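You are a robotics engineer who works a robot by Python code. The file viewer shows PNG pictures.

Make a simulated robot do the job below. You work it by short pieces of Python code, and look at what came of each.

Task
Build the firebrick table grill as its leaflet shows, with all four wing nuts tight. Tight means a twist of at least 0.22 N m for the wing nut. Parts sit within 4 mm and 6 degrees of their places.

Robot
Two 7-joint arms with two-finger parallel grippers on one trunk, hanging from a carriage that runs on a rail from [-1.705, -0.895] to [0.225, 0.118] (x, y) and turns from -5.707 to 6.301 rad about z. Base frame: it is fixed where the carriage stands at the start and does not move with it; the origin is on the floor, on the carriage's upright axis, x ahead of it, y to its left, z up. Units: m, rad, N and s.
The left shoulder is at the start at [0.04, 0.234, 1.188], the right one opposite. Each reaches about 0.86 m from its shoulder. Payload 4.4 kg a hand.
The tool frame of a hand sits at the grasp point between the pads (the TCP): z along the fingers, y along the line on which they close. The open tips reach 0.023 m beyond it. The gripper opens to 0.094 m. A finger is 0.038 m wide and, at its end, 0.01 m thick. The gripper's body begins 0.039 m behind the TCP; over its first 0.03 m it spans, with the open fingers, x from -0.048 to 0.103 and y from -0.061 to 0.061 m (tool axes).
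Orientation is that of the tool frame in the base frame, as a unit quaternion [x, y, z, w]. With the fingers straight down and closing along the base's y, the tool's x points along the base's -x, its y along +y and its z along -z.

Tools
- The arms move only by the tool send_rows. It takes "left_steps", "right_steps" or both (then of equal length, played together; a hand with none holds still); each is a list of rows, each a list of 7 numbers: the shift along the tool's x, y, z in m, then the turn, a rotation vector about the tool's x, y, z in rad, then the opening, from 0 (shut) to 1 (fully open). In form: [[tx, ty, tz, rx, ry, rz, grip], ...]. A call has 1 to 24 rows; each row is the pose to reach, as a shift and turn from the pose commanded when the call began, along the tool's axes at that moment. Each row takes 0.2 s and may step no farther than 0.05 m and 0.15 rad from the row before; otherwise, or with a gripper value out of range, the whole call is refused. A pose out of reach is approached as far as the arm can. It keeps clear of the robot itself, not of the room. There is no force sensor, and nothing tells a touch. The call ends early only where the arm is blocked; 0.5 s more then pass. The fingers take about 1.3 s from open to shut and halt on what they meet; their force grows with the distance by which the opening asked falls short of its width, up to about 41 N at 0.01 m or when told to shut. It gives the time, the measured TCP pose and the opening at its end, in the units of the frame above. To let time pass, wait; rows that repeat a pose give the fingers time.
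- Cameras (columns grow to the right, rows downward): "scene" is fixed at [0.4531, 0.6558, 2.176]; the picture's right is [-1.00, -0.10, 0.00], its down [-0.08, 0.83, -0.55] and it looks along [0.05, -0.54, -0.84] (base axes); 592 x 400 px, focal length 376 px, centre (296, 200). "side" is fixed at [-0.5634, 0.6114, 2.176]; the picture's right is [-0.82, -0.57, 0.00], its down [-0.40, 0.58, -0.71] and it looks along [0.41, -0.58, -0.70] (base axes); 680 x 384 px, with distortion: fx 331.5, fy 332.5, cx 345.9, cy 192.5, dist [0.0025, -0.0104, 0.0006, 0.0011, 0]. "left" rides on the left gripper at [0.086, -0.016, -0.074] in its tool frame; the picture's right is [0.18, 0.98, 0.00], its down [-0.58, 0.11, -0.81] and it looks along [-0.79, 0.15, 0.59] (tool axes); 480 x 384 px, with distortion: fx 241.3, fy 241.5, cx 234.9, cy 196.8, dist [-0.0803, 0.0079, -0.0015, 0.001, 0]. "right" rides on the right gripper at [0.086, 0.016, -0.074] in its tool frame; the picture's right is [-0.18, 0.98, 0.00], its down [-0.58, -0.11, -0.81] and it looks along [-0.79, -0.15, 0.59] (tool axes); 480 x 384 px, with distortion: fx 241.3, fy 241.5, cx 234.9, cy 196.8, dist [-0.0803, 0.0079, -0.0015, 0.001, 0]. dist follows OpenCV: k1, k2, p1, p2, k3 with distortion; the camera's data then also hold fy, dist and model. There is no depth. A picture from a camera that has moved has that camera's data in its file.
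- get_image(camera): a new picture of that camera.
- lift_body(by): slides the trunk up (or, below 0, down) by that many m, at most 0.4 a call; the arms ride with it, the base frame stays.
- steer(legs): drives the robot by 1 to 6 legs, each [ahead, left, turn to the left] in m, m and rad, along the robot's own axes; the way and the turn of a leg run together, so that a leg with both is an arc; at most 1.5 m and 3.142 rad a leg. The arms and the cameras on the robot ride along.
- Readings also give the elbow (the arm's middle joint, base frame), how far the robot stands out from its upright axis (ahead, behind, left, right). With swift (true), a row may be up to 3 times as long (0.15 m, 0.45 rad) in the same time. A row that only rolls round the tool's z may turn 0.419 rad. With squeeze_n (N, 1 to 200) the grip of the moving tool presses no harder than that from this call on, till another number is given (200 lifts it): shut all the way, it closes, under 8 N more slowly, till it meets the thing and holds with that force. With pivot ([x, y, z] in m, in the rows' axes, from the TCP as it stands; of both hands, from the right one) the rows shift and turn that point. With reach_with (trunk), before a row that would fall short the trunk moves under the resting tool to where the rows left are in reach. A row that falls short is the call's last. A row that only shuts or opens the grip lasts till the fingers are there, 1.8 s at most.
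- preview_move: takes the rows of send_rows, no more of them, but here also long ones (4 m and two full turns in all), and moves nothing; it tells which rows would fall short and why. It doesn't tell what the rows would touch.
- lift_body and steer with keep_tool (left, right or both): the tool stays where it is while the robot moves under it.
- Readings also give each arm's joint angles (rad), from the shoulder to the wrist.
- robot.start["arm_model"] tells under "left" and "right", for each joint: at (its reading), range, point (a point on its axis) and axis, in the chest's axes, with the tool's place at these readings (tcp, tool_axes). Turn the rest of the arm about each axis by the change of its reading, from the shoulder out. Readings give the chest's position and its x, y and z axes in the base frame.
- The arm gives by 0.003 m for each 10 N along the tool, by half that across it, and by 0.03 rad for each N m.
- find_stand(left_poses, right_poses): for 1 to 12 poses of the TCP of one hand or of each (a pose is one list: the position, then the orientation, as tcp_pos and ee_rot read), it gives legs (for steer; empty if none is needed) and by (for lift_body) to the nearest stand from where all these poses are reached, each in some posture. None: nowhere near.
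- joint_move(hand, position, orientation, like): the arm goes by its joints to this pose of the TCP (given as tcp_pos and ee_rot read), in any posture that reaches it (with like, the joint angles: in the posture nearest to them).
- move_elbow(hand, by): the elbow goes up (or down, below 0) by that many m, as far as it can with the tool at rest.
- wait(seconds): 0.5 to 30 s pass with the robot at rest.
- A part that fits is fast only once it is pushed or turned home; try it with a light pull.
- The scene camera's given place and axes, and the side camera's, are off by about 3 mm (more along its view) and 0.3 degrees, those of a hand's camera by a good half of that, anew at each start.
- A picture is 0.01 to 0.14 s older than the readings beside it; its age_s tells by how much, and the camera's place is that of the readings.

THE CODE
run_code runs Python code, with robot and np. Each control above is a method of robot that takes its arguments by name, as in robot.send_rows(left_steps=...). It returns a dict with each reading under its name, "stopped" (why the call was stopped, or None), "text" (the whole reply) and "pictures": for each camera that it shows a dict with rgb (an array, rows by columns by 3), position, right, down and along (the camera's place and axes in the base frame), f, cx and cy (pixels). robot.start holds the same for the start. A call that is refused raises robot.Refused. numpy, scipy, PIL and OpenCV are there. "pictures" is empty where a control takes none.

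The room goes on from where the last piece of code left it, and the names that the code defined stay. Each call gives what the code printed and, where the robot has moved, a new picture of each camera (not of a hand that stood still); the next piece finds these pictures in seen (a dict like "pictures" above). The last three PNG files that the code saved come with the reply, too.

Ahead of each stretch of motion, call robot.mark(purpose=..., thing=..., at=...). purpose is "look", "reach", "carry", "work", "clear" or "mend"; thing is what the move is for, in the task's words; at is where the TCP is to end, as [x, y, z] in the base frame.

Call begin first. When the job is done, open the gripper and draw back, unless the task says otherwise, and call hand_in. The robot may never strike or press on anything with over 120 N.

Request:
begin()

```text
The code runs in /workdir/runs/start0.
clock: 0.0
left_tcp_pos: [0.407, 0.1892, 1.1749]
left_ee_rot: [0.0, 1.0, 0.001, 0.0]
left_width: 0.094
left_joint angles: [1.611, 0.787, -1.143, 2.121, 1.847, -1.939, 1.393]
left_elbow: [0.3234, 0.478, 1.21]
right_tcp_pos: [0.5507, -0.131, 1.2409]
right_ee_rot: [-0.001, 1.0, 0.0, 0.0]
right_width: 0.094
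right_joint angles: [1.824, 0.475, -1.339, 1.463, -1.372, 1.934, -2.089]
right_elbow: [0.3724, -0.3787, 1.2836]
trunk travel left (down, up): [-0.325, 0.445]
robot x, y, heading: [0.0006, 0.0005, -0.004]
stands out: [0.603, 0.094, 0.557, 0.456]
chest position: [0.0004, 0.0005, 1.1877]
chest axes: [[1.0, 0.0, 0.0], [0.0, 1.0, 0.0], [0.0, 0.0, 1.0]]
at 0 s; pictures: scene, right, left, side
```

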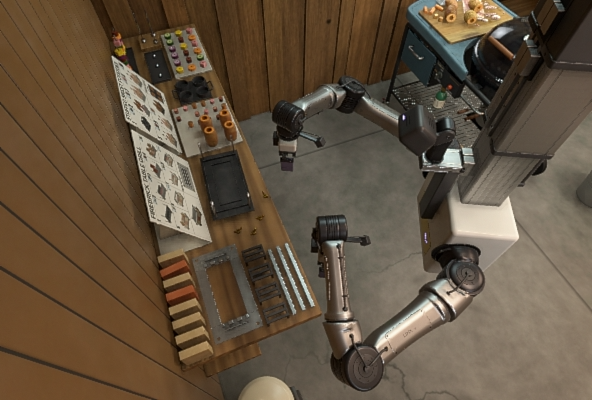

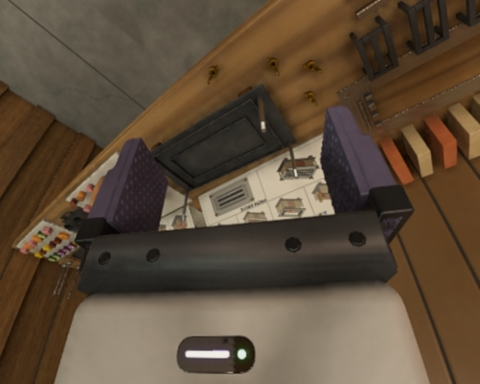

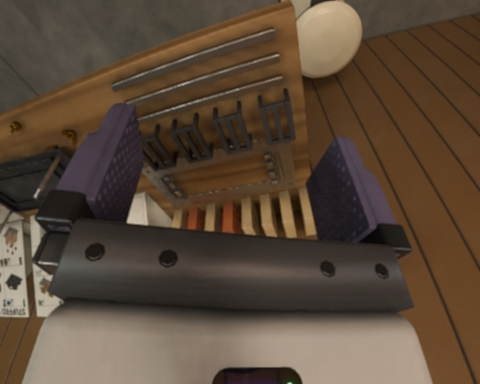

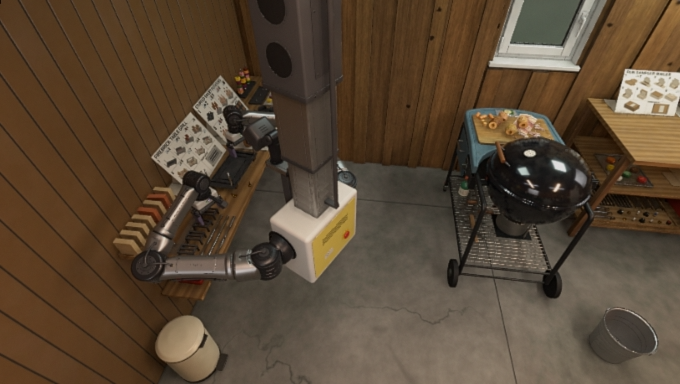

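```python
import cv2, os, json
from PIL import Image
print(os.getcwd(), os.listdir('.'))
print(robot.start.keys())
print(robot.start['text'])
print(robot.start['arm_model'])
for k,p in robot.start['pictures'].items():
    print(k,{a:(b if a!='rgb' else b.shape) for a,b in p.items()})
def crop(p,box,s,name):
    im=Image.fromarray(p['rgb']).crop(box); im=im.resize((im.width*s,im.height*s),Image.BICUBIC); im.save(name)
P=robot.start['pictures']
crop(P['scene'],(100,110,330,380),4,'a.png')
crop(P['right'],(120,20,480,260),3,'b.png')
crop(P['left'],(0,0,360,260),3,'c.png')
```

```text
/workdir/runs/start0 ['now.json', '.link', '.new', '.mark', '.shown', 'printed.txt', 'pics']
dict_keys(['stopped', 'text', 'clock', 'left_tcp_pos', 'left_ee_rot', 'left_width', 'left_joint angles', 'left_elbow', 'right_tcp_pos', 'right_ee_rot', 'right_width', 'right_joint angles', 'right_elbow', 'trunk travel left (down, up)', 'robot x, y, heading', 'stands out', 'chest position', 'chest axes', 'pictures', 'arm_model'])
clock: 0.0
left_tcp_pos: [0.407, 0.1892, 1.1749]
left_ee_rot: [0.0, 1.0, 0.001, 0.0]
left_width: 0.094
left_joint angles: [1.611, 0.787, -1.143, 2.121, 1.847, -1.939, 1.393]
left_elbow: [0.3234, 0.478, 1.21]
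right_tcp_pos: [0.5507, -0.131, 1.2409]
right_ee_rot: [-0.001, 1.0, 0.0, 0.0]
right_width: 0.094
right_joint angles: [1.824, 0.475, -1.339, 1.463, -1.372, 1.934, -2.089]
right_elbow: [0.3724, -0.3787, 1.2836]
trunk travel left (down, up): [-0.325, 0.445]
robot x, y, heading: [0.0006, 0.0005, -0.004]
stands out: [0.603, 0.094, 0.557, 0.456]
chest position: [0.0004, 0.0005, 1.1877]
chest axes: [[1.0, 0.0, 0.0], [0.0, 1.0, 0.0], [0.0, 0.0, 1.0]]
{'left': {'at': [1.61146, 0.78714, -1.14354, 2.12023, 1.84708, -1.93941, 1.39207], 'range': [[-1.15192, 2.96706], [-0.40143, 2.56563], [-2.56563, 2.56563], [0.03491, 2.51327], [-2.86234, 2.86234], [-2.00713, 2.00713], [-3.00197, 3.00197]], 'point': [[0.04, 0.1614, 0.0], [0.04, 0.2344, 0.0], [0.1192, 0.3139, 0.0032], [0.3238, 0.4795, 0.0245], [0.3702, 0.3923, 0.07], [0.407, 0.1892, 0.1498], [0.407, 0.1892, 0.0948]], 'axis': [[0.0, -1.0, 0.0], [-0.0406, 0.0, 0.9992], [-0.7053, -0.7083, -0.0287], [0.3302, -0.2925, -0.8974], [-0.1666, 0.9178, -0.3604], [-0.9839, -0.1785, 0.0001], [0.0, 0.0002, 1.0]], 'slides': [False, False, False, False, False, False, False], 'tcp': [0.407, 0.1891, -0.0122], 'tool_axes': [[-1.0, -0.0007, 0.0], [-0.0007, 1.0, -0.0002], [0.0, -0.0002, -1.0]]}, 'right': {'at': [1.82335, 0.4749, -1.33867, 1.46328, -1.37148, 1.93435, -2.08951], 'range': [[-1.15192, 2.96706], [-0.40143, 2.56563], [-2.56563, 2.56563], [0.03491, 2.51327], [-2.86234, 2.86234], [-2.00713, 2.00713], [-3.00197, 3.00197]], 'point': [[0.04, -0.1614, 0.0], [0.04, -0.2343, 0.0], [0.1367, -0.2857, 0.025], [0.3742, -0.3785, 0.0937], [0.448, -0.3111, 0.1365], [0.5506, -0.1316, 0.2153], [0.5506, -0.1315, 0.1603]], 'axis': [[0.0, -1.0, 0.0], [0.2499, 0.0, -0.9683], [0.8611, -0.4573, 0.2222], [-0.345, -0.2046, 0.916], [0.4637, 0.8114, 0.3559], [-0.8682, 0.4962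, 0.0], [0.0001, 0.0002, -1.0]], 'slides': [False, False, False, False, False, False, False], 'tcp': [0.5506, -0.1315, 0.0533], 'tool_axes': [[-1.0, 0.0004, -0.0001], [0.0004, 1.0, 0.0002], [0.0001, 0.0002, -1.0]]}}
scene {'position': array([0.4531, 0.6558, 2.176 ]), 'right': array([-0.9954, -0.0958,  0.    ]), 'down': array([-0.0802,  0.8337, -0.5463]), 'along': array([ 0.0523, -0.5438, -0.8376]), 'f': 376.5, 'cx': 296.0, 'cy': 200.0, 'age_s': 0.054, 'rgb': (400, 592, 3)}
right {'position': array([ 0.4624, -0.1144,  1.3155]), 'right': array([0.1862, 0.9825, 0.0023]), 'down': array([ 0.5806, -0.112 ,  0.8064]), 'along': array([ 0.7926, -0.1488, -0.5912]), 'f': 241.3, 'cx': 234.9, 'cy': 196.8, 'fy': 241.5, 'dist': array([-0.0803,  0.0079, -0.0015,  0.001 ,  0.    ]), 'model': 'radial', 'age_s': 0.021, 'rgb': (384, 480, 3)}
left {'position': array([0.3211, 0.1732, 1.25  ]), 'right': array([-1.841e-01,  9.829e-01, -2.000e-04]), 'down': array([0.5811, 0.109 , 0.8065]), 'along': array([ 0.7927,  0.1484, -0.5913]), 'f': 241.3, 'cx': 234.9, 'cy': 196.8, 'fy': 241.5, 'dist': array([-0.0803,  0.0079, -0.0015,  0.001 ,  0.    ]), 'model': 'radial', 'age_s': 0.028, 'rgb': (384, 480, 3)}
side {'position': array([-0.5634,  0.6114,  2.176 ]), 'right': array([-0.8199, -0.5725,  0.    ]), 'down': array([-0.4031,  0.5774, -0.71  ]), 'along': array([ 0.4065, -0.5822, -0.7042]), 'f': 331.5, 'cx': 345.9, 'cy': 192.5, 'fy': 332.5, 'dist': array([ 0.0025, -0.0104,  0.0006,  0.0011,  0.    ]), 'model': 'radial', 'age_s': 0.052, 'rgb': (384, 680, 3)}
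at 0 s; pictures: a.png, b.png, c.png
```

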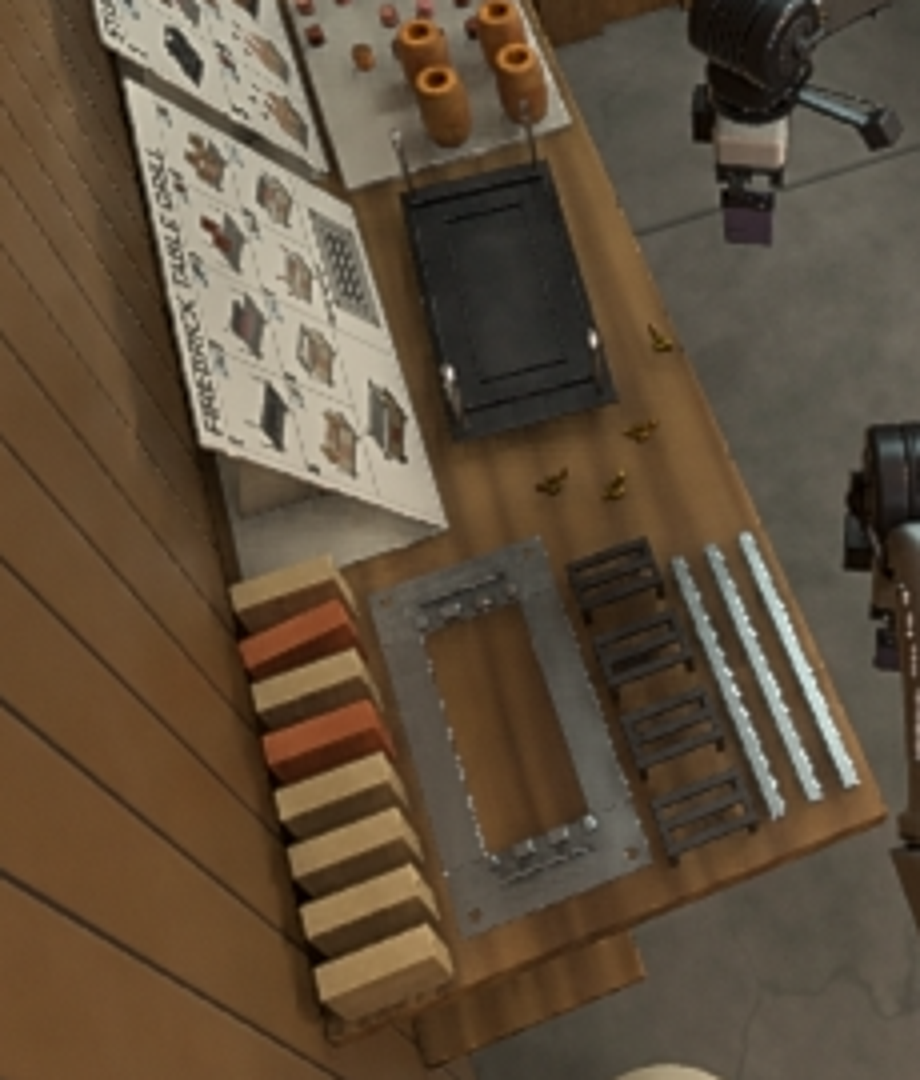

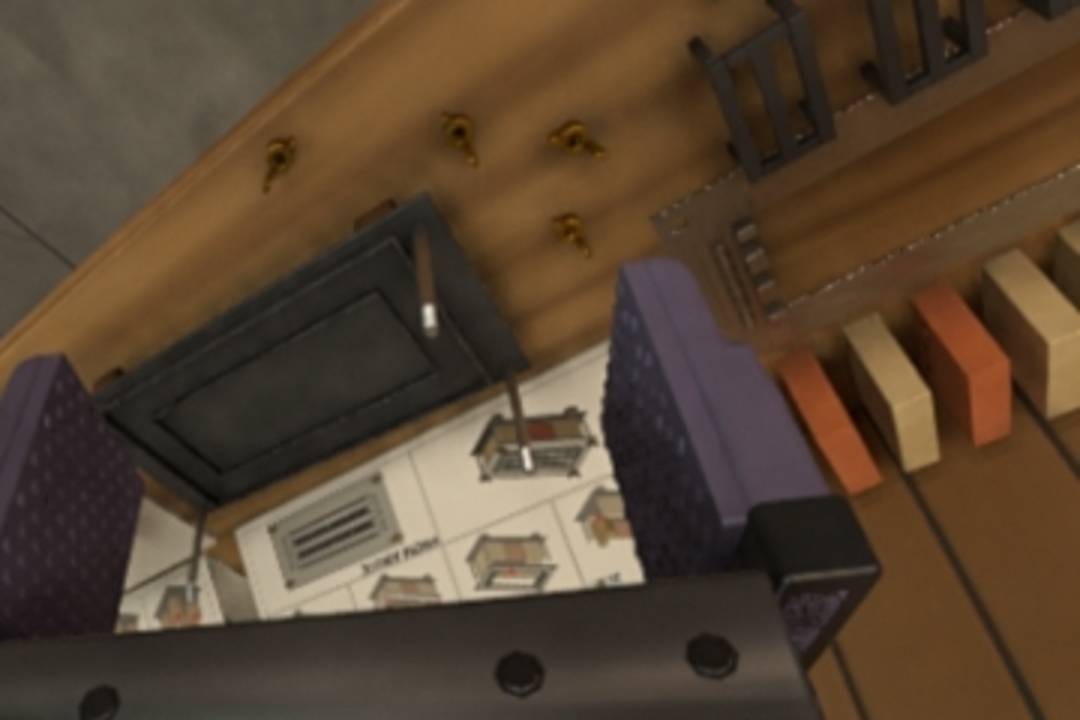

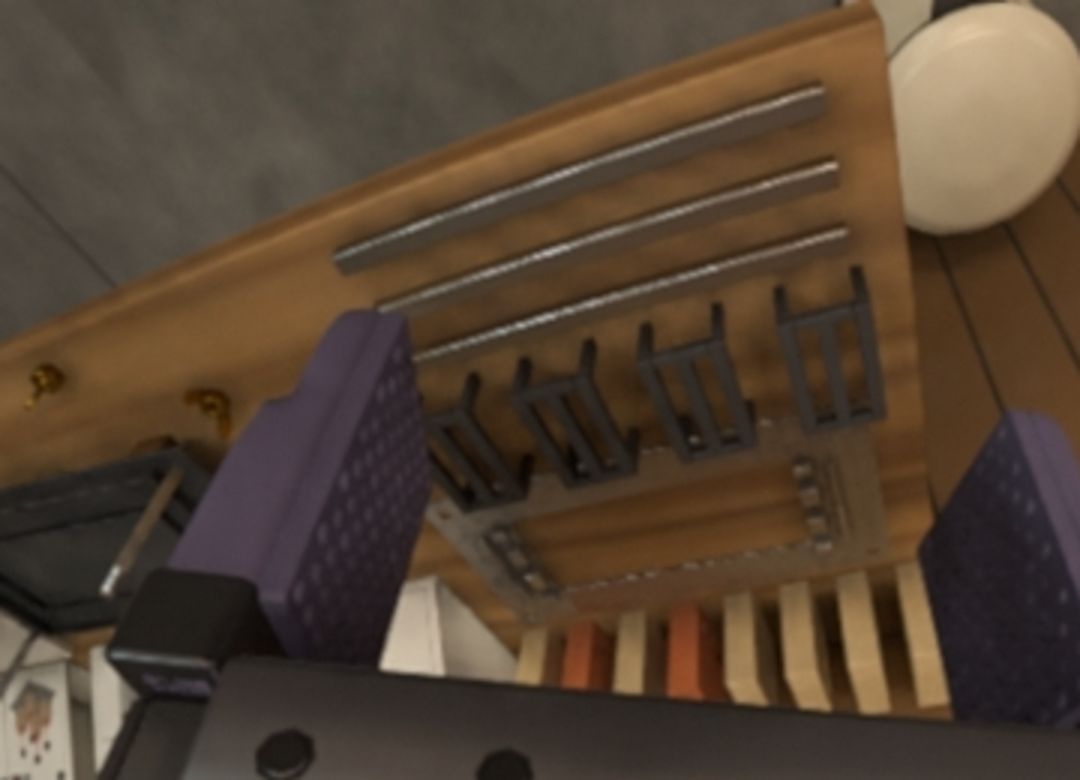

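```python
lib = r'''
import numpy as np, cv2
from PIL import Image, ImageDraw
from scipy.spatial.transform import Rotation as R, Slerp
from scipy.optimize import least_squares
np.set_printoptions(precision=4, suppress=True, linewidth=150)
def Kof(p):
    return np.array([[p['f'],0,p['cx']],[0,p.get('fy',p['f']),p['cy']],[0,0,1.]]), np.array(p.get('dist',np.zeros(5)),float)
def Rof(p): return np.array([p['right'],p['down'],p['along']],float)
def ray(p,uv):
    K,d=Kof(p)
    n=cv2.undistortPointsIter(np.array(uv,float).reshape(-1,1,2),K,d,None,None,(3,50,1e-9)).reshape(-1,2)
    v=np.c_[n,np.ones(len(n))]@Rof(p)
    v/=np.linalg.norm(v,axis=1)[:,None]
    return v if np.ndim(uv)>1 else v[0]
def proj(p,X):
    X=np.array(X,float); K,d=Kof(p)
    c=(X.reshape(-1,3)-p['position'])@Rof(p).T
    x=c[:,0]/c[:,2]; y=c[:,1]/c[:,2]; r2=x*x+y*y
    k=1+d[0]*r2+d[1]*r2*r2+d[4]*r2**3
    xd=x*k+2*d[2]*x*y+d[3]*(r2+2*x*x); yd=y*k+d[2]*(r2+2*y*y)+2*d[3]*x*y
    uv=np.c_[K[0,0]*xd+K[0,2],K[1,1]*yd+K[1,2]]
    uv[c[:,2]<=0]=-1e4
    return uv.reshape(X.shape[:-1]+(2,))
def onz(p,uv,z):
    v=ray(p,uv); o=np.array(p['position'])
    t=(z-o[2])/v[...,2]
    return o+v*np.array(t)[...,None]
def tri(obs):
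    A=np.zeros((3,3)); b=np.zeros(3)
    for p,uv in obs:
        v=ray(p,uv); M=np.eye(3)-np.outer(v,v); A+=M; b+=M@p['position']
    X=np.linalg.solve(A,b)
    return X,[np.round(proj(p,X)-uv,1) for p,uv in obs]
def crop(p,box,s,name,grid=0,gain=1.0):
    a=p['rgb'] if isinstance(p,dict) else p
    if gain!=1: a=(255*(a/255.)**(1/gain)).astype(np.uint8)
    im=Image.fromarray(a).crop(box); im=im.resize((im.width*s,im.height*s),Image.BICUBIC)
    if grid:
        d=ImageDraw.Draw(im)
        for x in range((box[0]//grid+1)*grid,box[2],grid):
            X=(x-box[0]+.5)*s; d.line([(X,0),(X,8)],fill=(0,255,0)); d.text((X+2,8),str(x),fill=(0,255,0))
        for y in range((box[1]//grid+1)*grid,box[3],grid):
            Y=(y-box[1]+.5)*s; d.line([(0,Y),(8,Y)],fill=(0,255,0)); d.text((10,Y-5),str(y),fill=(0,255,0))
    if name: im.save(name)
    return im
def rect(p,O,U,V,w,h,res):
    # picture of the plane O+u*U+v*V, u in 0..w to the right, v in 0..h downward
    u,v=np.meshgrid(np.arange(int(w/res))*res,np.arange(int(h/res))*res)
    X=np.array(O)+u[...,None]*np.array(U)+v[...,None]*np.array(V)
    m=proj(p,X).astype(np.float32)
    return cv2.remap(p['rgb'],m[...,0],m[...,1],cv2.INTER_CUBIC)
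def avg(cam,n=6):
    ps=[robot.get_image(camera=cam)['pictures'][cam] for i in range(n)]
    p=dict(ps[-1]); p['rgb']=np.mean([q['rgb'] for q in ps],0).round().astype(np.uint8)
    return p
'''
open('lib.py','w').write(lib); exec(lib)
S0={c:avg(c,6) for c in ['scene','side','left','right']}
print(robot.get_image(camera='scene')['text'])
def c2(x,y,box,s): return (box[0]+(x+.5)/s-.5, box[1]+(y+.5)/s-.5)
bs=(100,110); br=(120,20); bl=(0,0)
sc=lambda x,y:(S0['scene'],c2(x,y,bs,4)); ri=lambda x,y:(S0['right'],c2(x,y,br,3)); le=lambda x,y:(S0['left'],c2(x,y,bl,3))
print('nut1',tri([sc(660,340),ri(280,155),le(45,380)]))
print('nut2',tri([sc(642,432),ri(458,130),le(210,405)]))
print('nut3',tri([sc(615,487),ri(573,138)]))
print('nut4',tri([sc(552,483),ri(570,230)]))
print('table corner',tri([sc(886,818),le(878,15)]))
print('rod top',tri([sc(594,338),ri(431,328),le(108,590)]))
print('rod top',tri([sc(448,372),ri(528,465)]))
print('rod top',tri([sc(396,135),ri(190,598)]))
print('tray corner',tri([sc(616,402),ri(428,192),le(185,450)]))
print('tray corner',tri([sc(454,440),ri(527,368)]))
print('frame corner',tri([sc(539,537),ri(652,218)]))
print('leaf BR',tri([sc(352,208),ri(236,530)]))
crop(S0['side'],(100,50,300,310),4,'a.png')
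crop(S0['scene'],(120,120,220,260),8,'b.png')
```

```text
taken
nut1 (array([ 0.6609, -0.1927,  0.8886]), [array([0.9, 0.3]), array([-1. ,  1.8]), array([1.4, 0.6])])
nut2 (array([ 0.6652, -0.0862,  0.8876]), [array([ 0.6, -0.4]), array([-0.3,  1.1]), array([ 1.7, -0.1])])
nut3 (array([ 0.6823, -0.0197,  0.8865]), [array([0.5, 0.3]), array([-0.4,  1.3])])
nut4 (array([ 0.7442, -0.0187,  0.8851]), [array([0.5, 0.4]), array([-0.4,  1.2])])
table corner (array([0.4016, 0.266 , 0.8599]), [array([0.3, 0.2]), array([-0.6,  0.8])])
rod top (array([ 0.7064, -0.1139,  1.0093]), [array([ 0.2, -0.7]), array([0.5, 0.3]), array([ 1.4, -0.7])])
rod top (array([ 0.8353, -0.0633,  1.0019]), [array([0.3, 0.4]), array([-0.4,  0.7])])
rod top (array([ 0.9519, -0.3417,  1.0031]), [array([0. , 0.6]), array([-0.7,  0.7])])
tray corner (array([ 0.693 , -0.1075,  0.903 ]), [array([ 0.6, -0.1]), array([-0.2,  1.7]), array([ 0.9, -0.5])])
tray corner (array([ 0.8451, -0.0485,  0.8998]), [array([0.4, 0.5]), array([-0.5,  0.9])])
frame corner (array([0.748 , 0.0363, 0.8784]), [array([0.4, 0.3]), array([-0.3,  0.9])])
leaf BR (array([ 1.0266, -0.3367,  0.8799]), [array([0.2, 0.8]), array([-0.7,  0.8])])
at 0 s; pictures: a.png, b.png
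```

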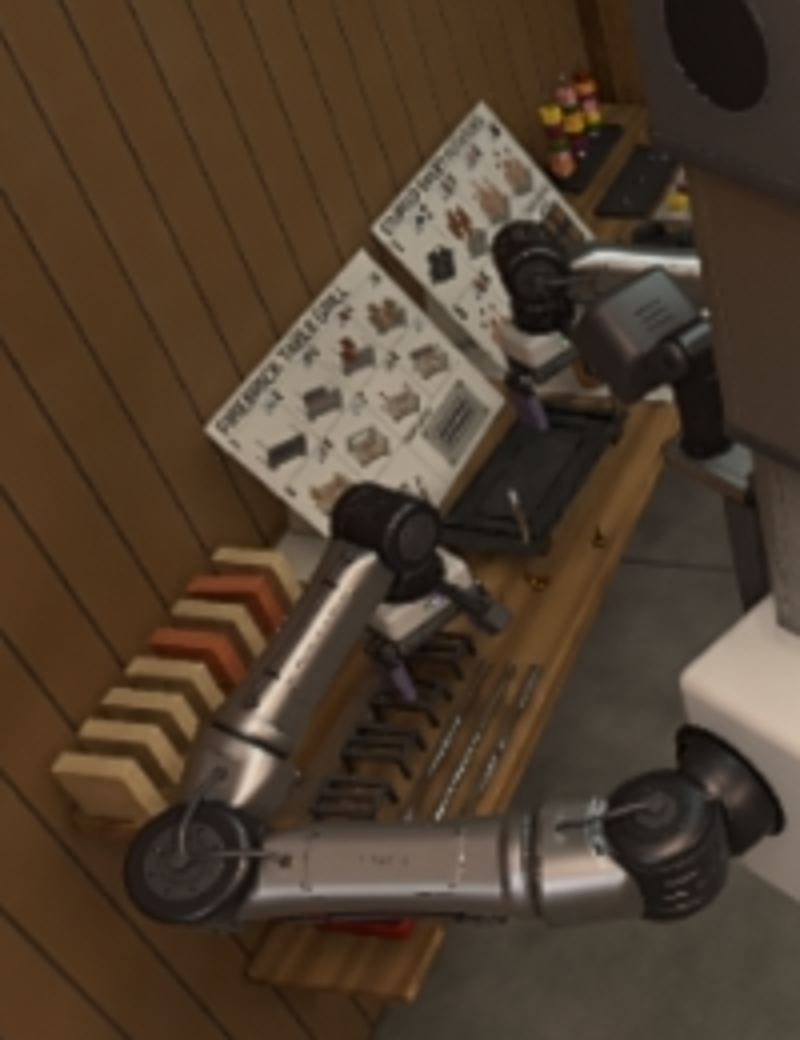

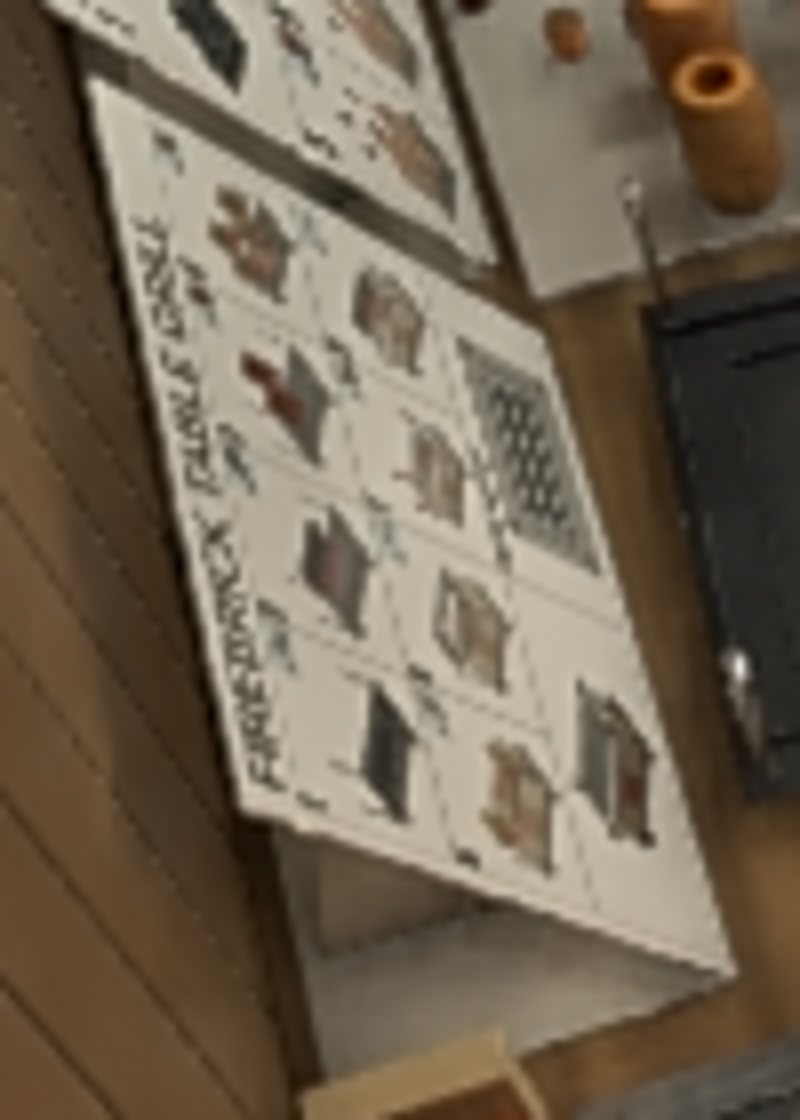

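```python
sc8=lambda x,y:(S0['scene'],c2(x,y,(120,120),8)); sd=lambda x,y:(S0['side'],c2(x,y,(100,50),4))
TL=tri([sc8(241,810),sd(205,430)]); TR=tri([sc8(87,78),sd(365,250)]); BR=tri([sc8(545,330),sd(504,400),ri(236,530)])
print(TL,TR,BR)
BL=onz(*sc8(738,972),0.878); print(BL)
TL,TR,BR=TL[0],TR[0],BR[0]
U=(TR-TL); w=np.linalg.norm(U); U/=w; V=BL-TL; h=np.linalg.norm(V); V/=h
print(w,h,U,V,U@V)
a=rect(S0['scene'],TL,U,V,w,h,0.0005); b=rect(S0['side'],TL,U,V,w,h,0.0005)
Image.fromarray(np.vstack([a,b])).save('a.png')
print(onz(*sc(886,818),0.878),onz(*sc(620,205),0.878),onz(*sc(335,1030),0.878))
```

```text
(array([0.9704, 0.108 , 1.1432]), [array([0. , 0.1]), array([ 0., -0.])]) (array([ 1.1644, -0.2711,  1.1409]), [array([0., 0.]), array([0., 0.])]) (array([ 1.0245, -0.3343,  0.8861]), [array([0.1, 1.1]), array([0.6, 0.2]), array([-0.4,  2. ])])
[0.8381 0.0316 0.878 ]
0.42586453257930207 0.30607092722923435 [ 0.4556 -0.8902 -0.0055] [-0.4321 -0.2495 -0.8666] 0.030054634539294307
[0.4034 0.2709 0.878 ] [ 0.7357 -0.3747  0.878 ] [0.831  0.4815 0.878 ]
at 0 s; pictures: a.png
```

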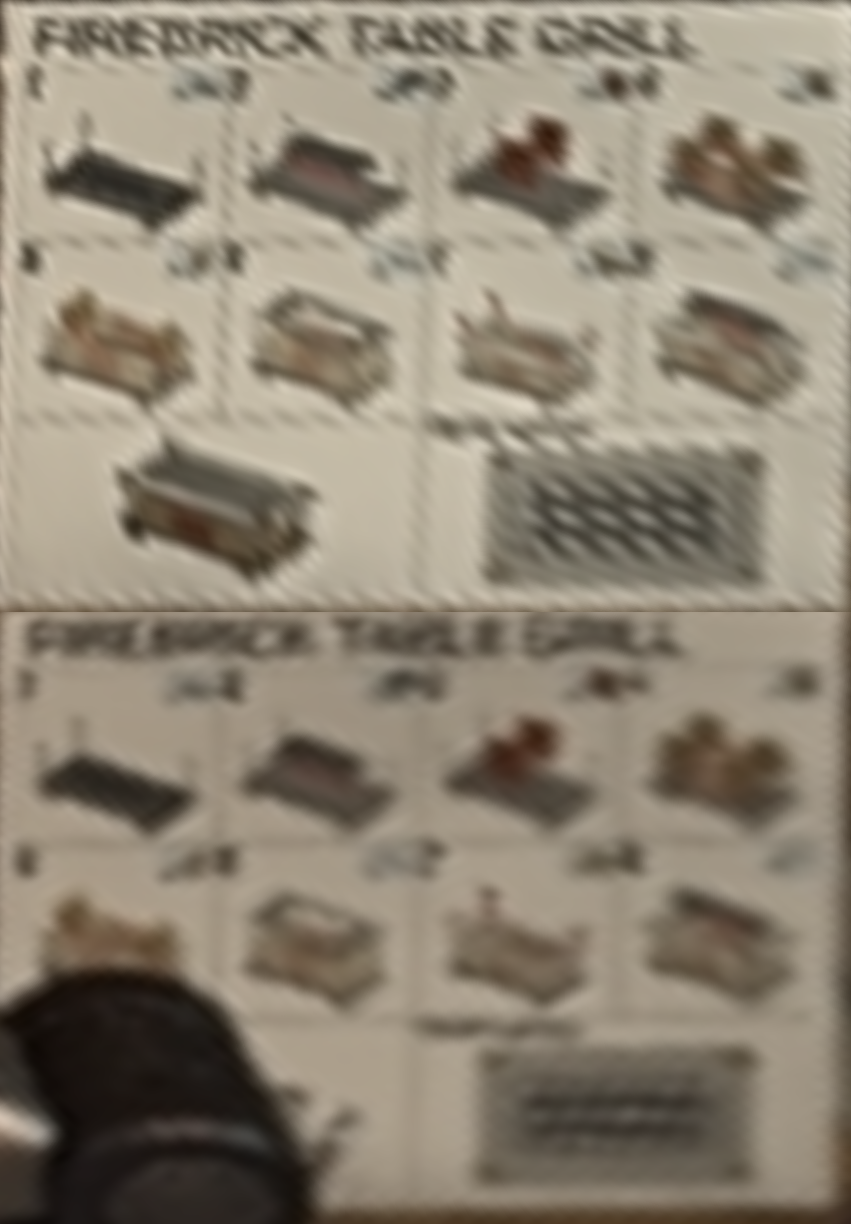

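```python
lib2=r'''
TH=np.arctan2(0.118+0.895,0.225+1.705)
eA=np.array([np.cos(TH),np.sin(TH),0]); eB=np.array([-np.sin(TH),np.cos(TH),0]); eZ=np.array([0,0,1.])
RB=np.c_[eA,eB,eZ]
def W(a,b=None,z=None):
    if b is None: return np.array(a,float)@RB.T
    return RB@np.array([a,b,z],float)
def Bn(X): return np.array(X,float)@RB
def top(p,z,a0,a1,b0,b1,res,name=None,grid=0.05,gain=1.0):
    # picture: up = +A, right = -B
    im=rect(p,W(a1,b1,z),-eB,-eA,b1-b0,a1-a0,res)
    if gain!=1: im=(255*(im/255.)**(1/gain)).astype(np.uint8)
    im=Image.fromarray(im); d=ImageDraw.Draw(im)
    if grid:
        for b in np.arange(np.ceil(b0/grid)*grid,b1,grid):
            x=(b1-b)/res; d.line([(x,0),(x,8)],fill=(0,255,0)); d.text((x+2,8),'%.3g'%round(b,4),fill=(0,255,0))
        for a in np.arange(np.ceil(a0/grid)*grid,a1,grid):
            y=(a1-a)/res; d.line([(0,y),(8,y)],fill=(0,255,0)); d.text((10,y-5),'%.3g'%round(a,4),fill=(0,255,0))
    if name: im.save(name)
    return im
'''
open('lib2.py','w').write(lib2); exec(lib2)
print(TH)
top(S0['scene'],0.878,0.42,1.05,-0.95,0.12,0.0008,'a.png')
top(S0['left'],0.878,0.42,1.05,-0.95,0.12,0.0008,'b.png')
top(S0['right'],0.878,0.42,1.05,-0.95,0.12,0.0008,'c.png')
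print(Bn(TL),Bn(TR),Bn(BL),Bn(BR))
```

```text
0.4833454508886817
[ 0.9094 -0.3554  1.1432] [ 0.905  -0.7812  1.1409] [ 0.7568 -0.3615  0.878 ] [ 0.7518 -0.7721  0.8861]
at 0 s; pictures: a.png, b.png, c.png
```

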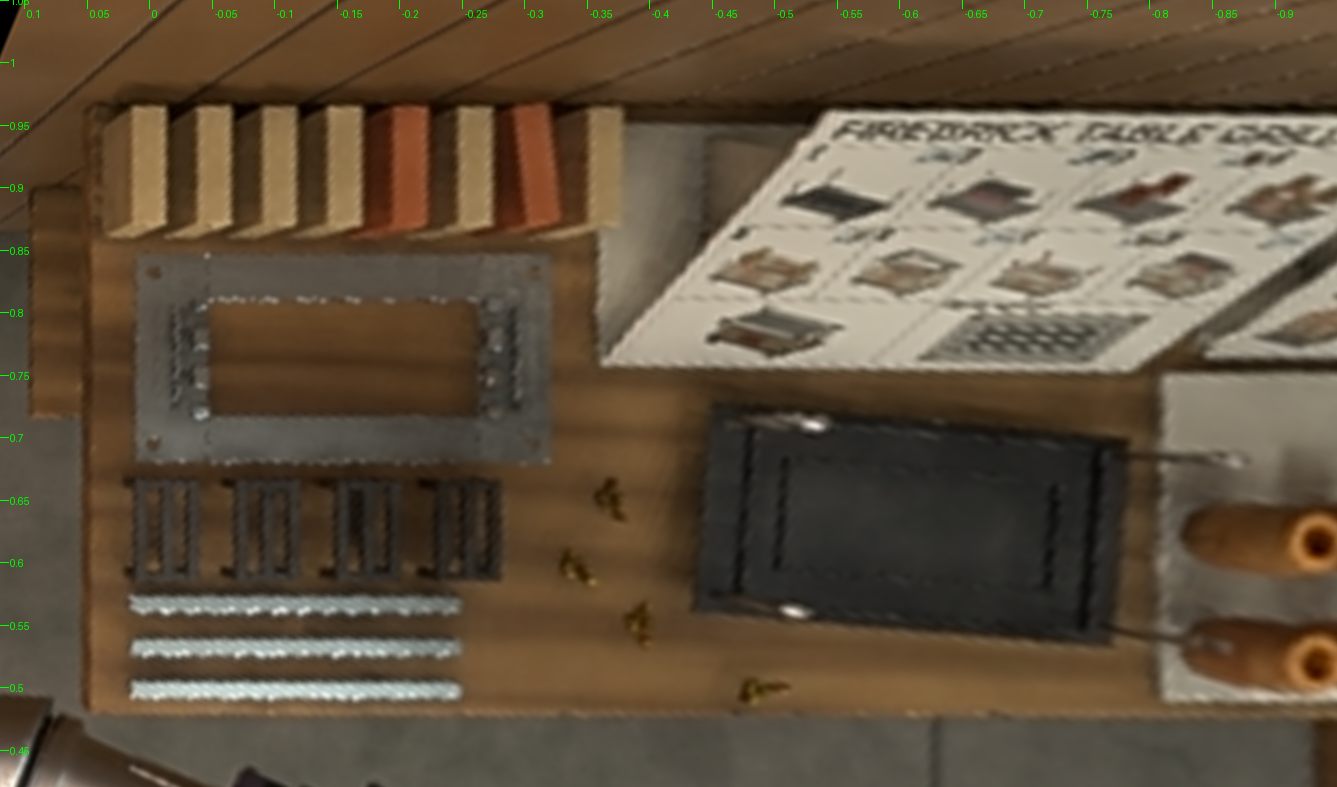

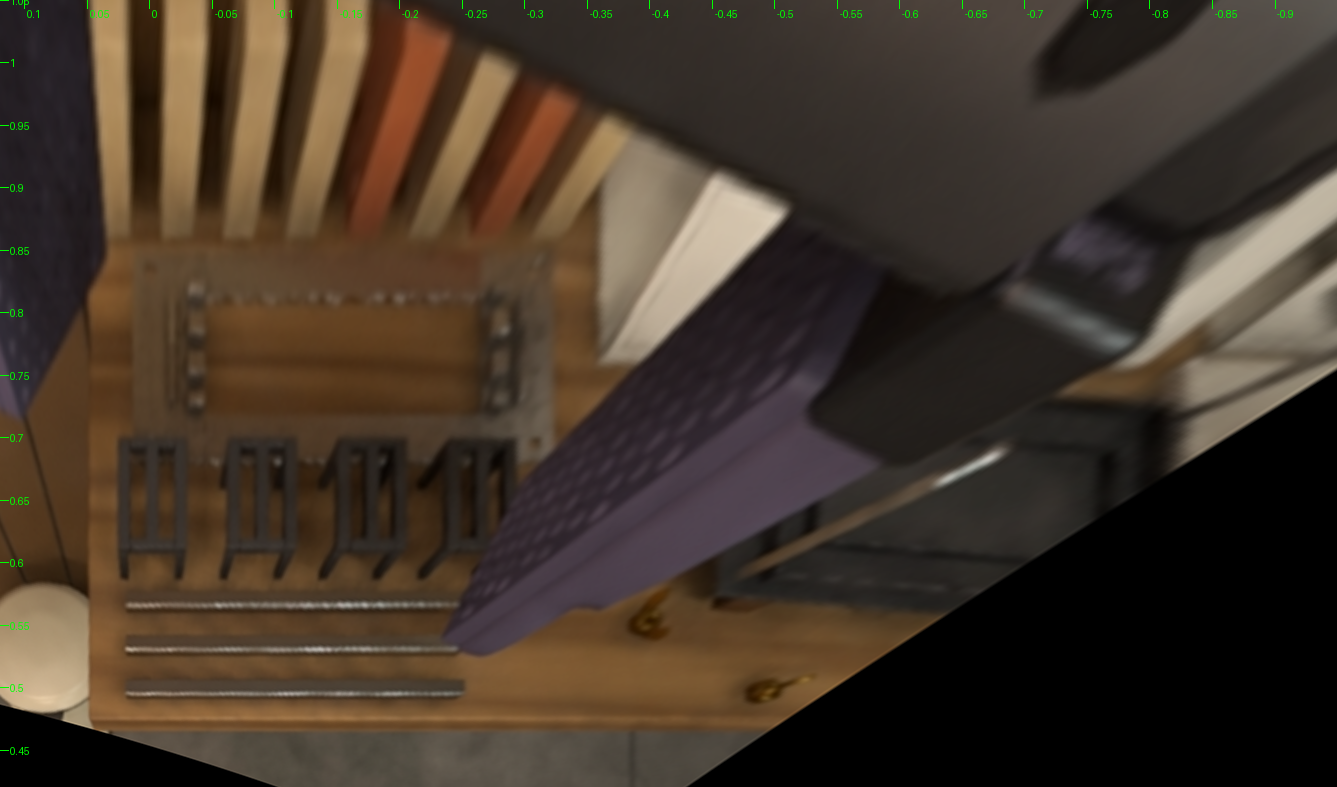

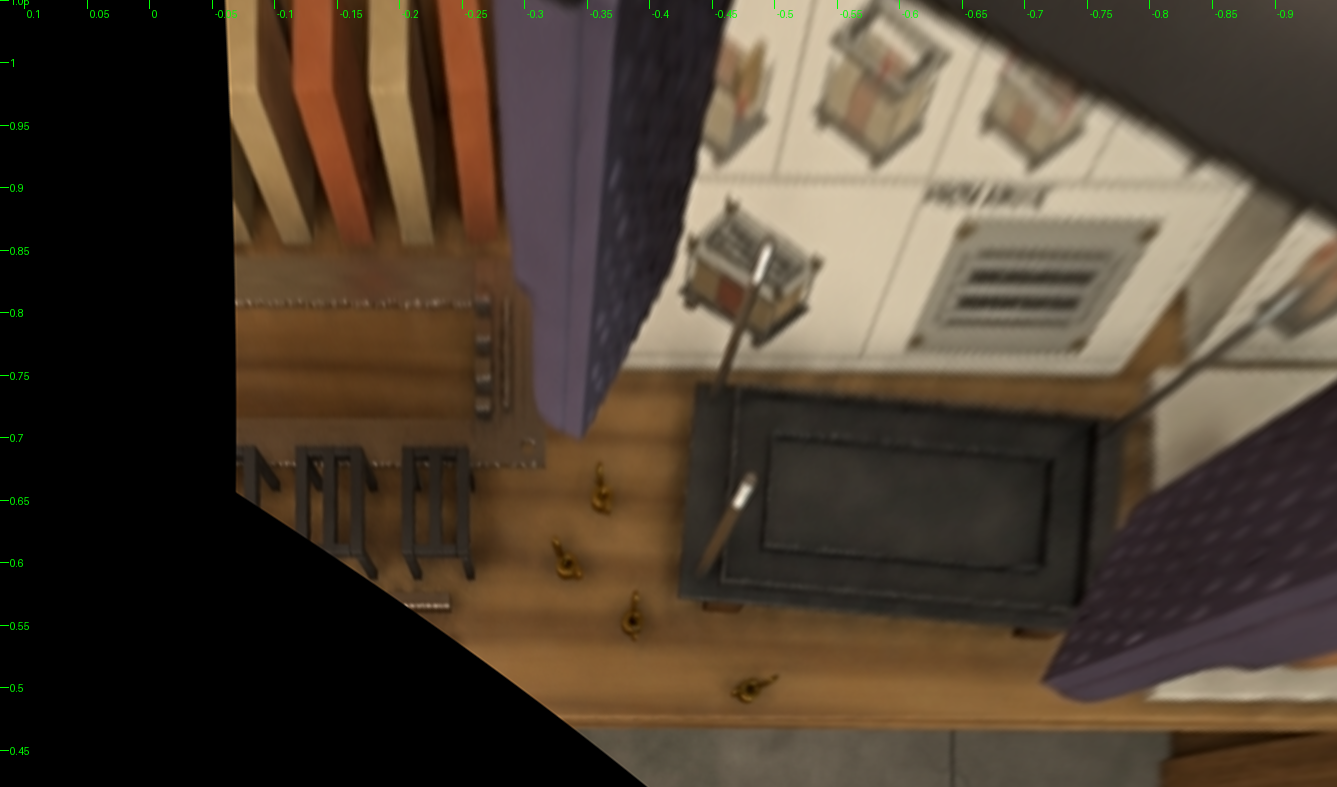

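```python
lib3=r'''
AM=robot.start['arm_model']
def fk(h,q,full=False):
    m=AM[h]; Rm=np.eye(3); t=np.zeros(3); pts=[]
    for i in range(7):
        ax=np.array(m['axis'][i],float); ax/=np.linalg.norm(ax); p=np.array(m['point'][i])
        pts.append(Rm@p+t)
        Ri=R.from_rotvec(ax*(q[i]-m['at'][i])).as_matrix()
        t=Rm@(p-Ri@p)+t; Rm=Rm@Ri
    P=Rm@np.array(m['tcp'])+t; Rt=Rm@np.array(m['tool_axes']).T
    return (P,Rt,np.array(pts)) if full else (P,Rt)
def Rz(a): return R.from_rotvec([0,0,a]).as_matrix()
R0=np.diag([-1.,1,-1])
def ori(yaw=0,pitch=0,roll=0):
    # bench frame, degrees. yaw about z; pitch>0 tips the fingers away from the camera side; roll>0 tips fingers to tool +y
    return RB@Rz(np.radians(yaw))@R.from_euler('y',-pitch,degrees=True).as_matrix()@R.from_euler('x',roll,degrees=True).as_matrix()@R0
def ik(h,P,Rt,chest,head,q0,wq=0.002):
    Rc=Rz(head); Pl=Rc.T@(P-chest); Rl=Rc.T@Rt; rg=np.array(AM[h]['range'])
    def f(q):
        p,r=fk(h,q); return np.r_[p-Pl,0.3*R.from_matrix(r@Rl.T).as_rotvec(),wq*(q-q0)]
    s=least_squares(f,np.clip(q0,rg[:,0]+1e-3,rg[:,1]-1e-3),bounds=(rg[:,0],rg[:,1]))
    return s.x,np.linalg.norm(s.fun[:6])
'''
open('lib3.py','w').write(lib3); exec(lib3)
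print(fk('right',np.zeros(7),True)); print(fk('left',np.zeros(7),True))
q0=np.array(AM['right']['at'])
for hd in [0,10,20,30]:
    print('head',hd)
    ch=W(0.25,0,1.188)
    for n,p,y in [('farrod',(0.68,-0.75,1.0),0),('farrod',(0.68,-0.75,1.03),-90),('endbrick',(0.61,-0.72,1.1),0),('grate4',(0.62,-0.68,0.92),0),('brick1',(0.91,0.02,0.95),0),('brick1up',(0.91,0.02,1.08),0),('grate1',(0.63,0.0,0.9),0),('nut',(0.5,-0.48,0.9),0),('bar',(0.5,-0.11,0.9),90),('bar',(0.5,-0.11,0.9),-90)]:
        q,e=ik('right',W(p),ori(y),ch,TH+np.radians(hd),q0); print(n,y,np.round(q,2),round(e,4))
crop(S0['scene'],(150,235,325,375),7,'a.png',grid=10)
crop(S0['left'],(100,10,330,240),5,'b.png',grid=10,gain=1.3)
crop(S0['right'],(300,0,480,200),5,'c.png',grid=10,gain=1.3)
```

```text
(array([ 0.04  , -0.2344, -0.8619]), array([[-1.    , -0.0001,  0.0001],
       [-0.0001,  1.    , -0.    ],
       [-0.0001, -0.    , -1.    ]]), array([[ 0.04  , -0.1614,  0.    ],
       [ 0.04  , -0.2343,  0.    ],
       [ 0.04  , -0.2343, -0.1123],
       [ 0.0714, -0.2343, -0.3745],
       [ 0.0401, -0.2343, -0.4787],
       [ 0.0401, -0.2343, -0.6999],
       [ 0.04  , -0.2343, -0.7549]]))
(array([ 0.0401,  0.2342, -0.8619]), array([[-1.    ,  0.    ,  0.0001],
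       [ 0.    ,  1.    , -0.0001],
       [-0.0001, -0.0001, -1.    ]]), array([[ 0.04  ,  0.1614,  0.    ],
       [ 0.04  ,  0.2344,  0.    ],
       [ 0.04  ,  0.2344, -0.1123],
       [ 0.0713,  0.2343, -0.3745],
       [ 0.04  ,  0.2343, -0.4786],
       [ 0.0401,  0.2342, -0.6999],
       [ 0.0401,  0.2342, -0.7549]]))
head 0
farrod 0 [ 2.36  1.45 -2.57  1.41 -1.61  1.34 -3.  ] 0.0976
farrod -90 [ 1.55  1.38 -1.53  0.99 -1.58  1.59 -1.97] 0.0
endbrick 0 [ 0.91  1.68 -0.79  1.61 -1.57  1.67 -3.  ] 0.0819
grate4 0 [-0.04  1.68 -0.4   1.62 -1.57  1.12 -3.  ] 0.0477
brick1 0 [ 1.45 -0.04 -1.57  0.75 -1.65  1.48 -2.35] 0.0
brick1up 0 [ 1.63 -0.03 -1.5   0.77 -1.57  1.66 -2.34] 0.0
grate1 0 [ 1.25  0.33 -1.6   2.   -1.91  1.57 -1.47] 0.0
nut 0 [ 1.41  1.82 -1.88  2.3  -1.86  1.2  -2.62] 0.0
bar 90 [ 1.33  0.58 -1.87  2.51 -2.03  1.49 -2.73] 0.0045
bar -90 [ 0.84  0.6  -1.38  2.51 -2.13  1.89  0.19] 0.0045
head 10
farrod 0 [ 0.84  1.8  -1.15  1.5  -1.57  1.26 -3.  ] 0.1007
farrod -90 [ 1.61  1.66 -1.59  1.09 -1.58  1.59 -1.97] 0.0
endbrick 0 [ 1.37  1.93 -1.26  1.68 -1.57  1.68 -3.  ] 0.09
grate4 0 [ 0.95  1.86 -1.47  1.69 -1.57  1.04 -3.  ] 0.0527
brick1 0 [ 1.44  0.28 -1.55  1.08 -1.68  1.5  -2.16] 0.0
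brick1up 0 [ 1.61  0.28 -1.48  1.09 -1.58  1.68 -2.16] 0.0
grate1 0 [ 1.21  0.52 -1.58  2.13 -1.93  1.58 -1.35] 0.0
nut 0 [ 1.44  2.11 -1.96  2.34 -1.89  1.17 -2.69] 0.0
bar 90 [ 1.4   0.67 -2.    2.51 -2.04  1.38 -2.62] 0.0357
bar -90 [ 1.01  0.73 -1.59  2.51 -2.08  1.69  0.36] 0.0357
head 20
farrod 0 [ 1.12  2.02 -1.5   1.55 -1.57  1.2  -3.  ] 0.1097
farrod -90 [ 1.69  1.92 -1.6   1.12 -1.64  1.63 -2.02] 0.0
endbrick 0 [ 1.42  2.18 -1.35  1.72 -1.57  1.65 -3.  ] 0.1044
grate4 0 [ 1.07  2.08 -1.72  1.74 -1.57  0.94 -3.  ] 0.0626
brick1 0 [ 1.42  0.56 -1.53  1.32 -1.69  1.5  -2.04] 0.0
brick1up 0 [ 1.6   0.56 -1.46  1.33 -1.58  1.7  -2.03] 0.0
grate1 0 [ 1.18  0.71 -1.56  2.26 -1.95  1.57 -1.24] 0.0
nut 0 [ 1.44  2.41 -2.01  2.36 -1.89  1.13 -2.8 ] 0.0001
bar 90 [ 1.45  0.75 -2.15  2.51 -2.07  1.28 -2.51] 0.0666
bar -90 [ 1.11  0.85 -1.77  2.51 -2.09  1.53  0.49] 0.0666
head 30
farrod 0 [ 1.17  2.24 -1.68  1.58 -1.57  1.1  -3.  ] 0.1235
farrod -90 [ 1.72  2.14 -1.54  1.09 -1.71  1.67 -2.11] 0.0
endbrick 0 [ 1.4   2.43 -1.41  1.75 -1.57  1.59 -3.  ] 0.1236
grate4 0 [ 1.08  2.27 -1.9   1.76 -1.57  0.81 -3.  ] 0.0763
brick1 0 [ 1.4   0.84 -1.52  1.52 -1.68  1.49 -1.94] 0.0
brick1up 0 [ 1.59  0.84 -1.45  1.53 -1.56  1.71 -1.93] 0.0
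grate1 0 [ 1.15  0.91 -1.56  2.39 -1.98  1.54 -1.13] 0.0
nut 0 [ 1.16  2.57 -2.08  2.33 -1.84  0.81 -2.84] 0.0001
bar 90 [ 1.48  0.85 -2.3   2.51 -2.16  1.17 -2.41] 0.0962
bar -90 [ 1.15  0.97 -1.92  2.51 -2.15  1.39  0.58] 0.0962
at 0 s; pictures: a.png, b.png, c.png
```

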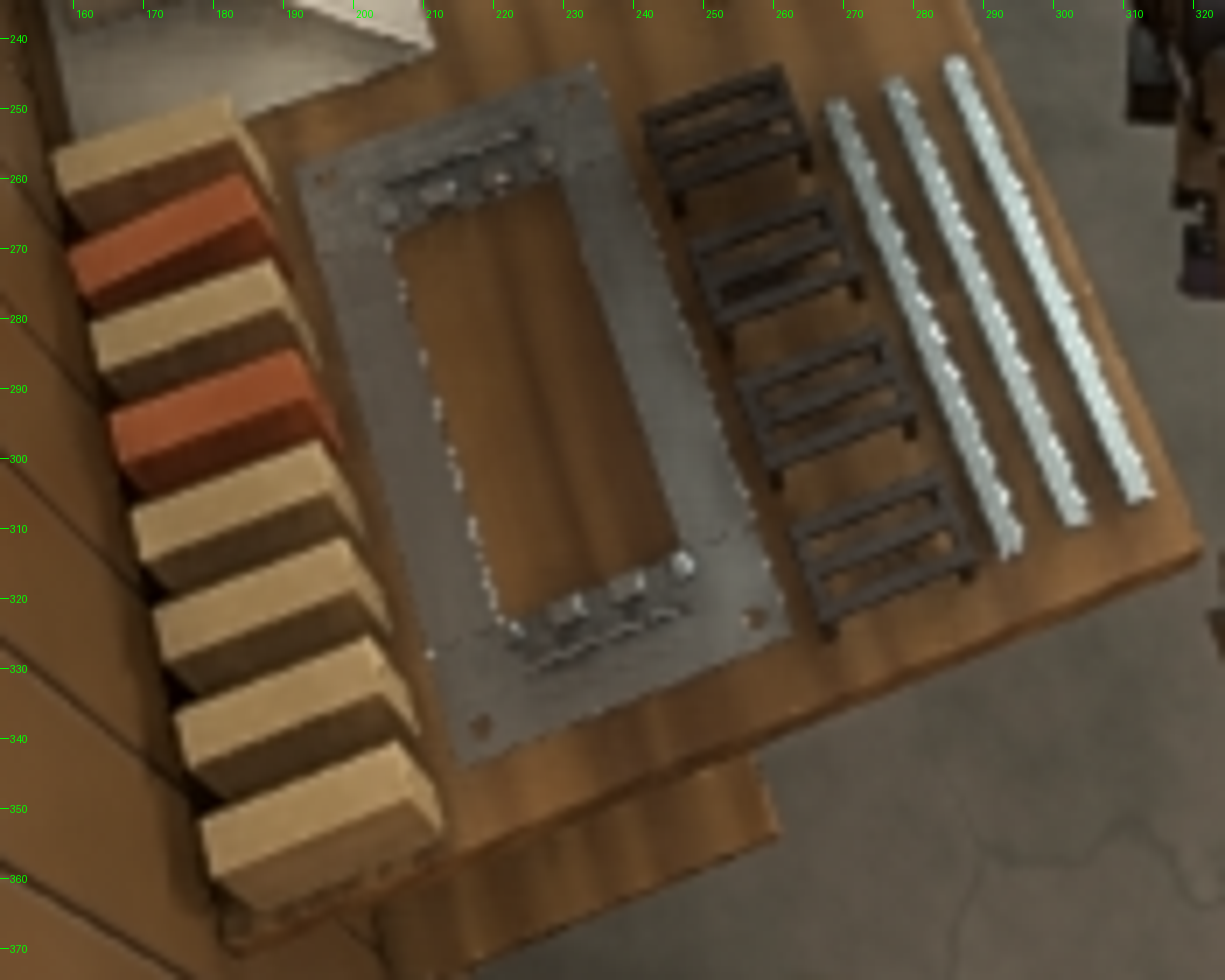

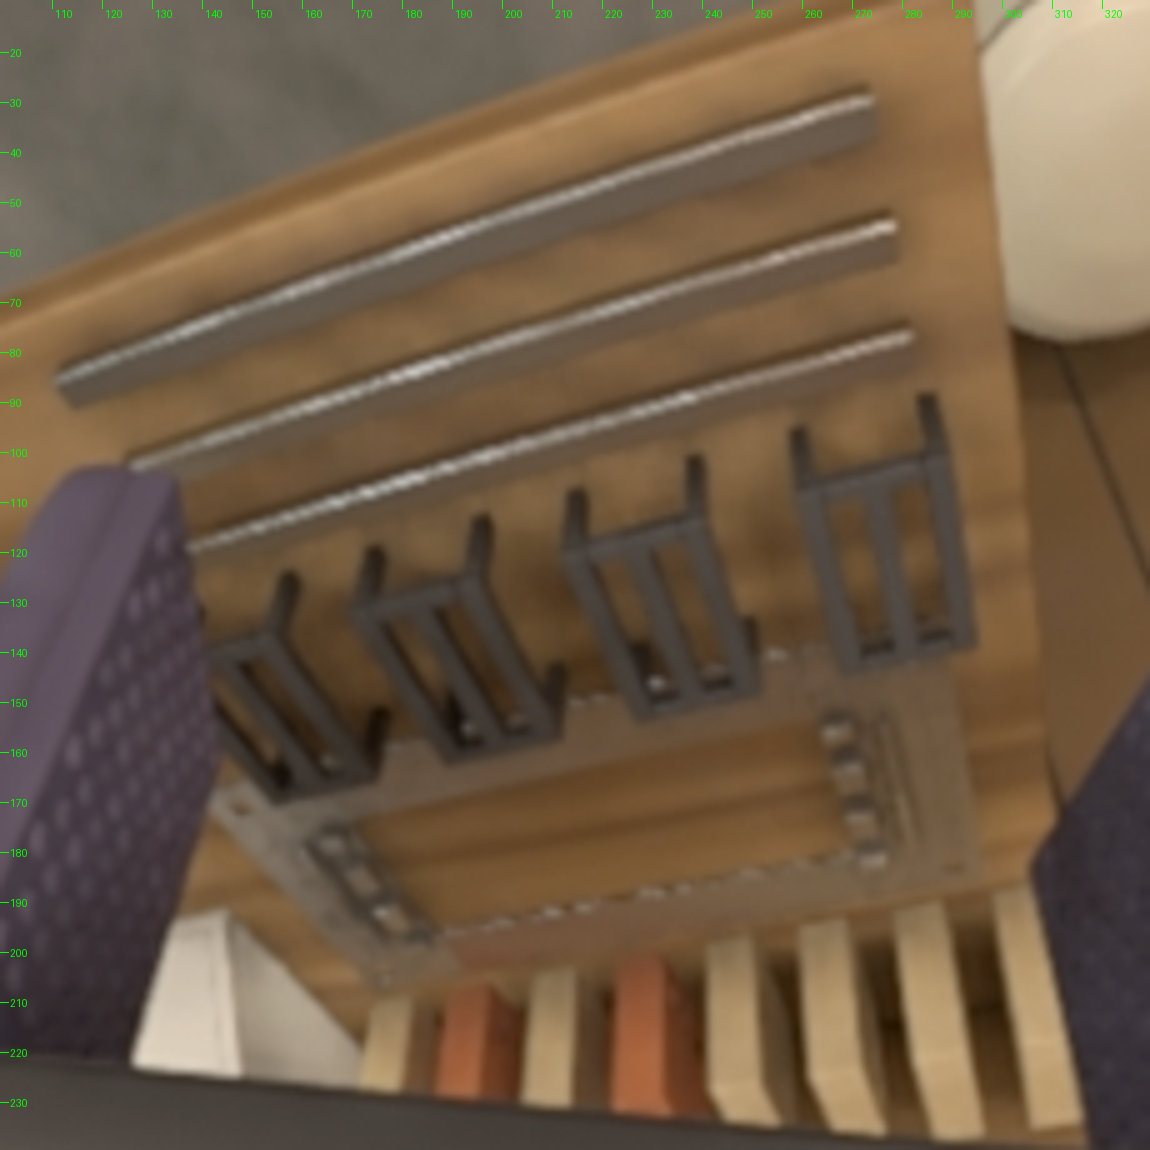

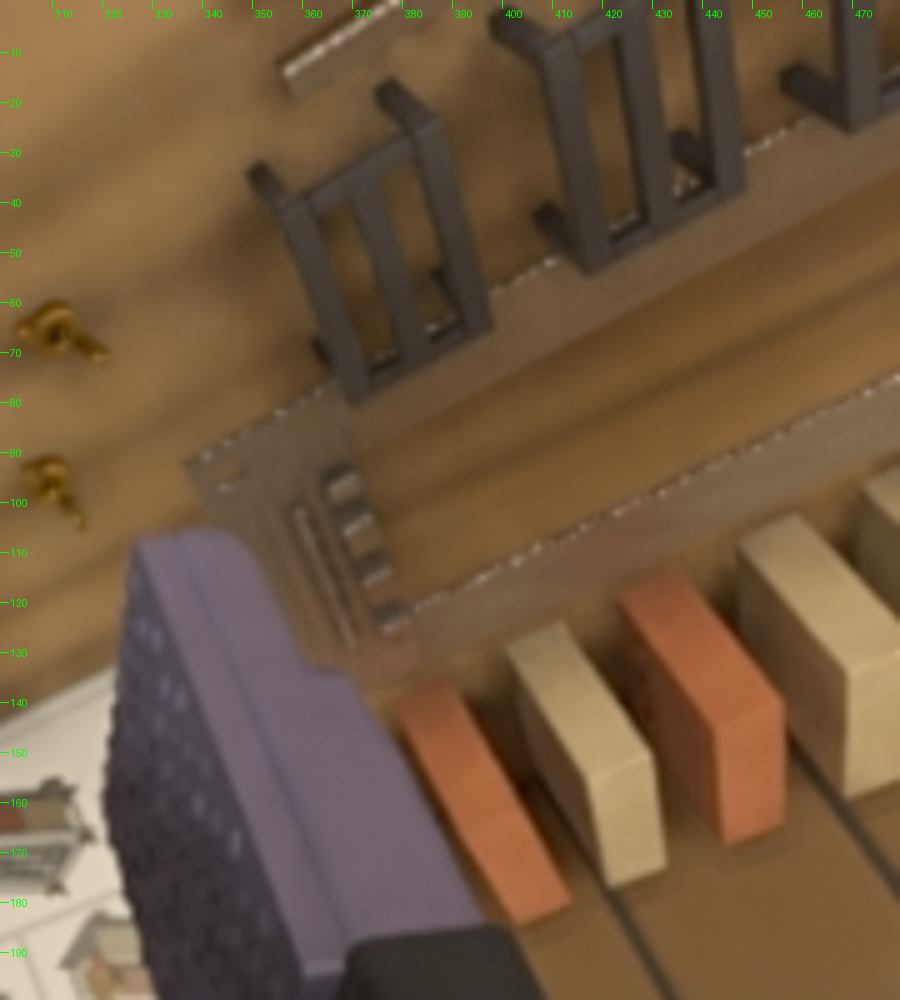

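```python
def pose7(p,Rt): return list(map(float,W(p)))+list(map(float,R.from_matrix(Rt).as_quat()))
r=robot.find_stand(right_poses=[pose7((0.684,-0.745,1.04),ori(-90)),pose7((0.91,0.02,0.96),ori(0)),pose7((0.63,-0.25,0.9),ori(-180)),pose7((0.5,-0.11,0.9),ori(-90))])
print(r['text'])
r=robot.find_stand(right_poses=[pose7((0.615,-0.73,1.06),ori(-184))],left_poses=[pose7((0.635,-0.465,1.06),ori(-4))])
print(r['text'])
import inspect
print([m for m in dir(robot) if not m.startswith('_')])
```

```text
legs: [[0.1688, 0.0886, 0.0], [0.0, 0.0, 1.047]]
by: 0.1
legs: None
by: None
['Refused', 'start']
at 0 s; pictures: scene, side
```

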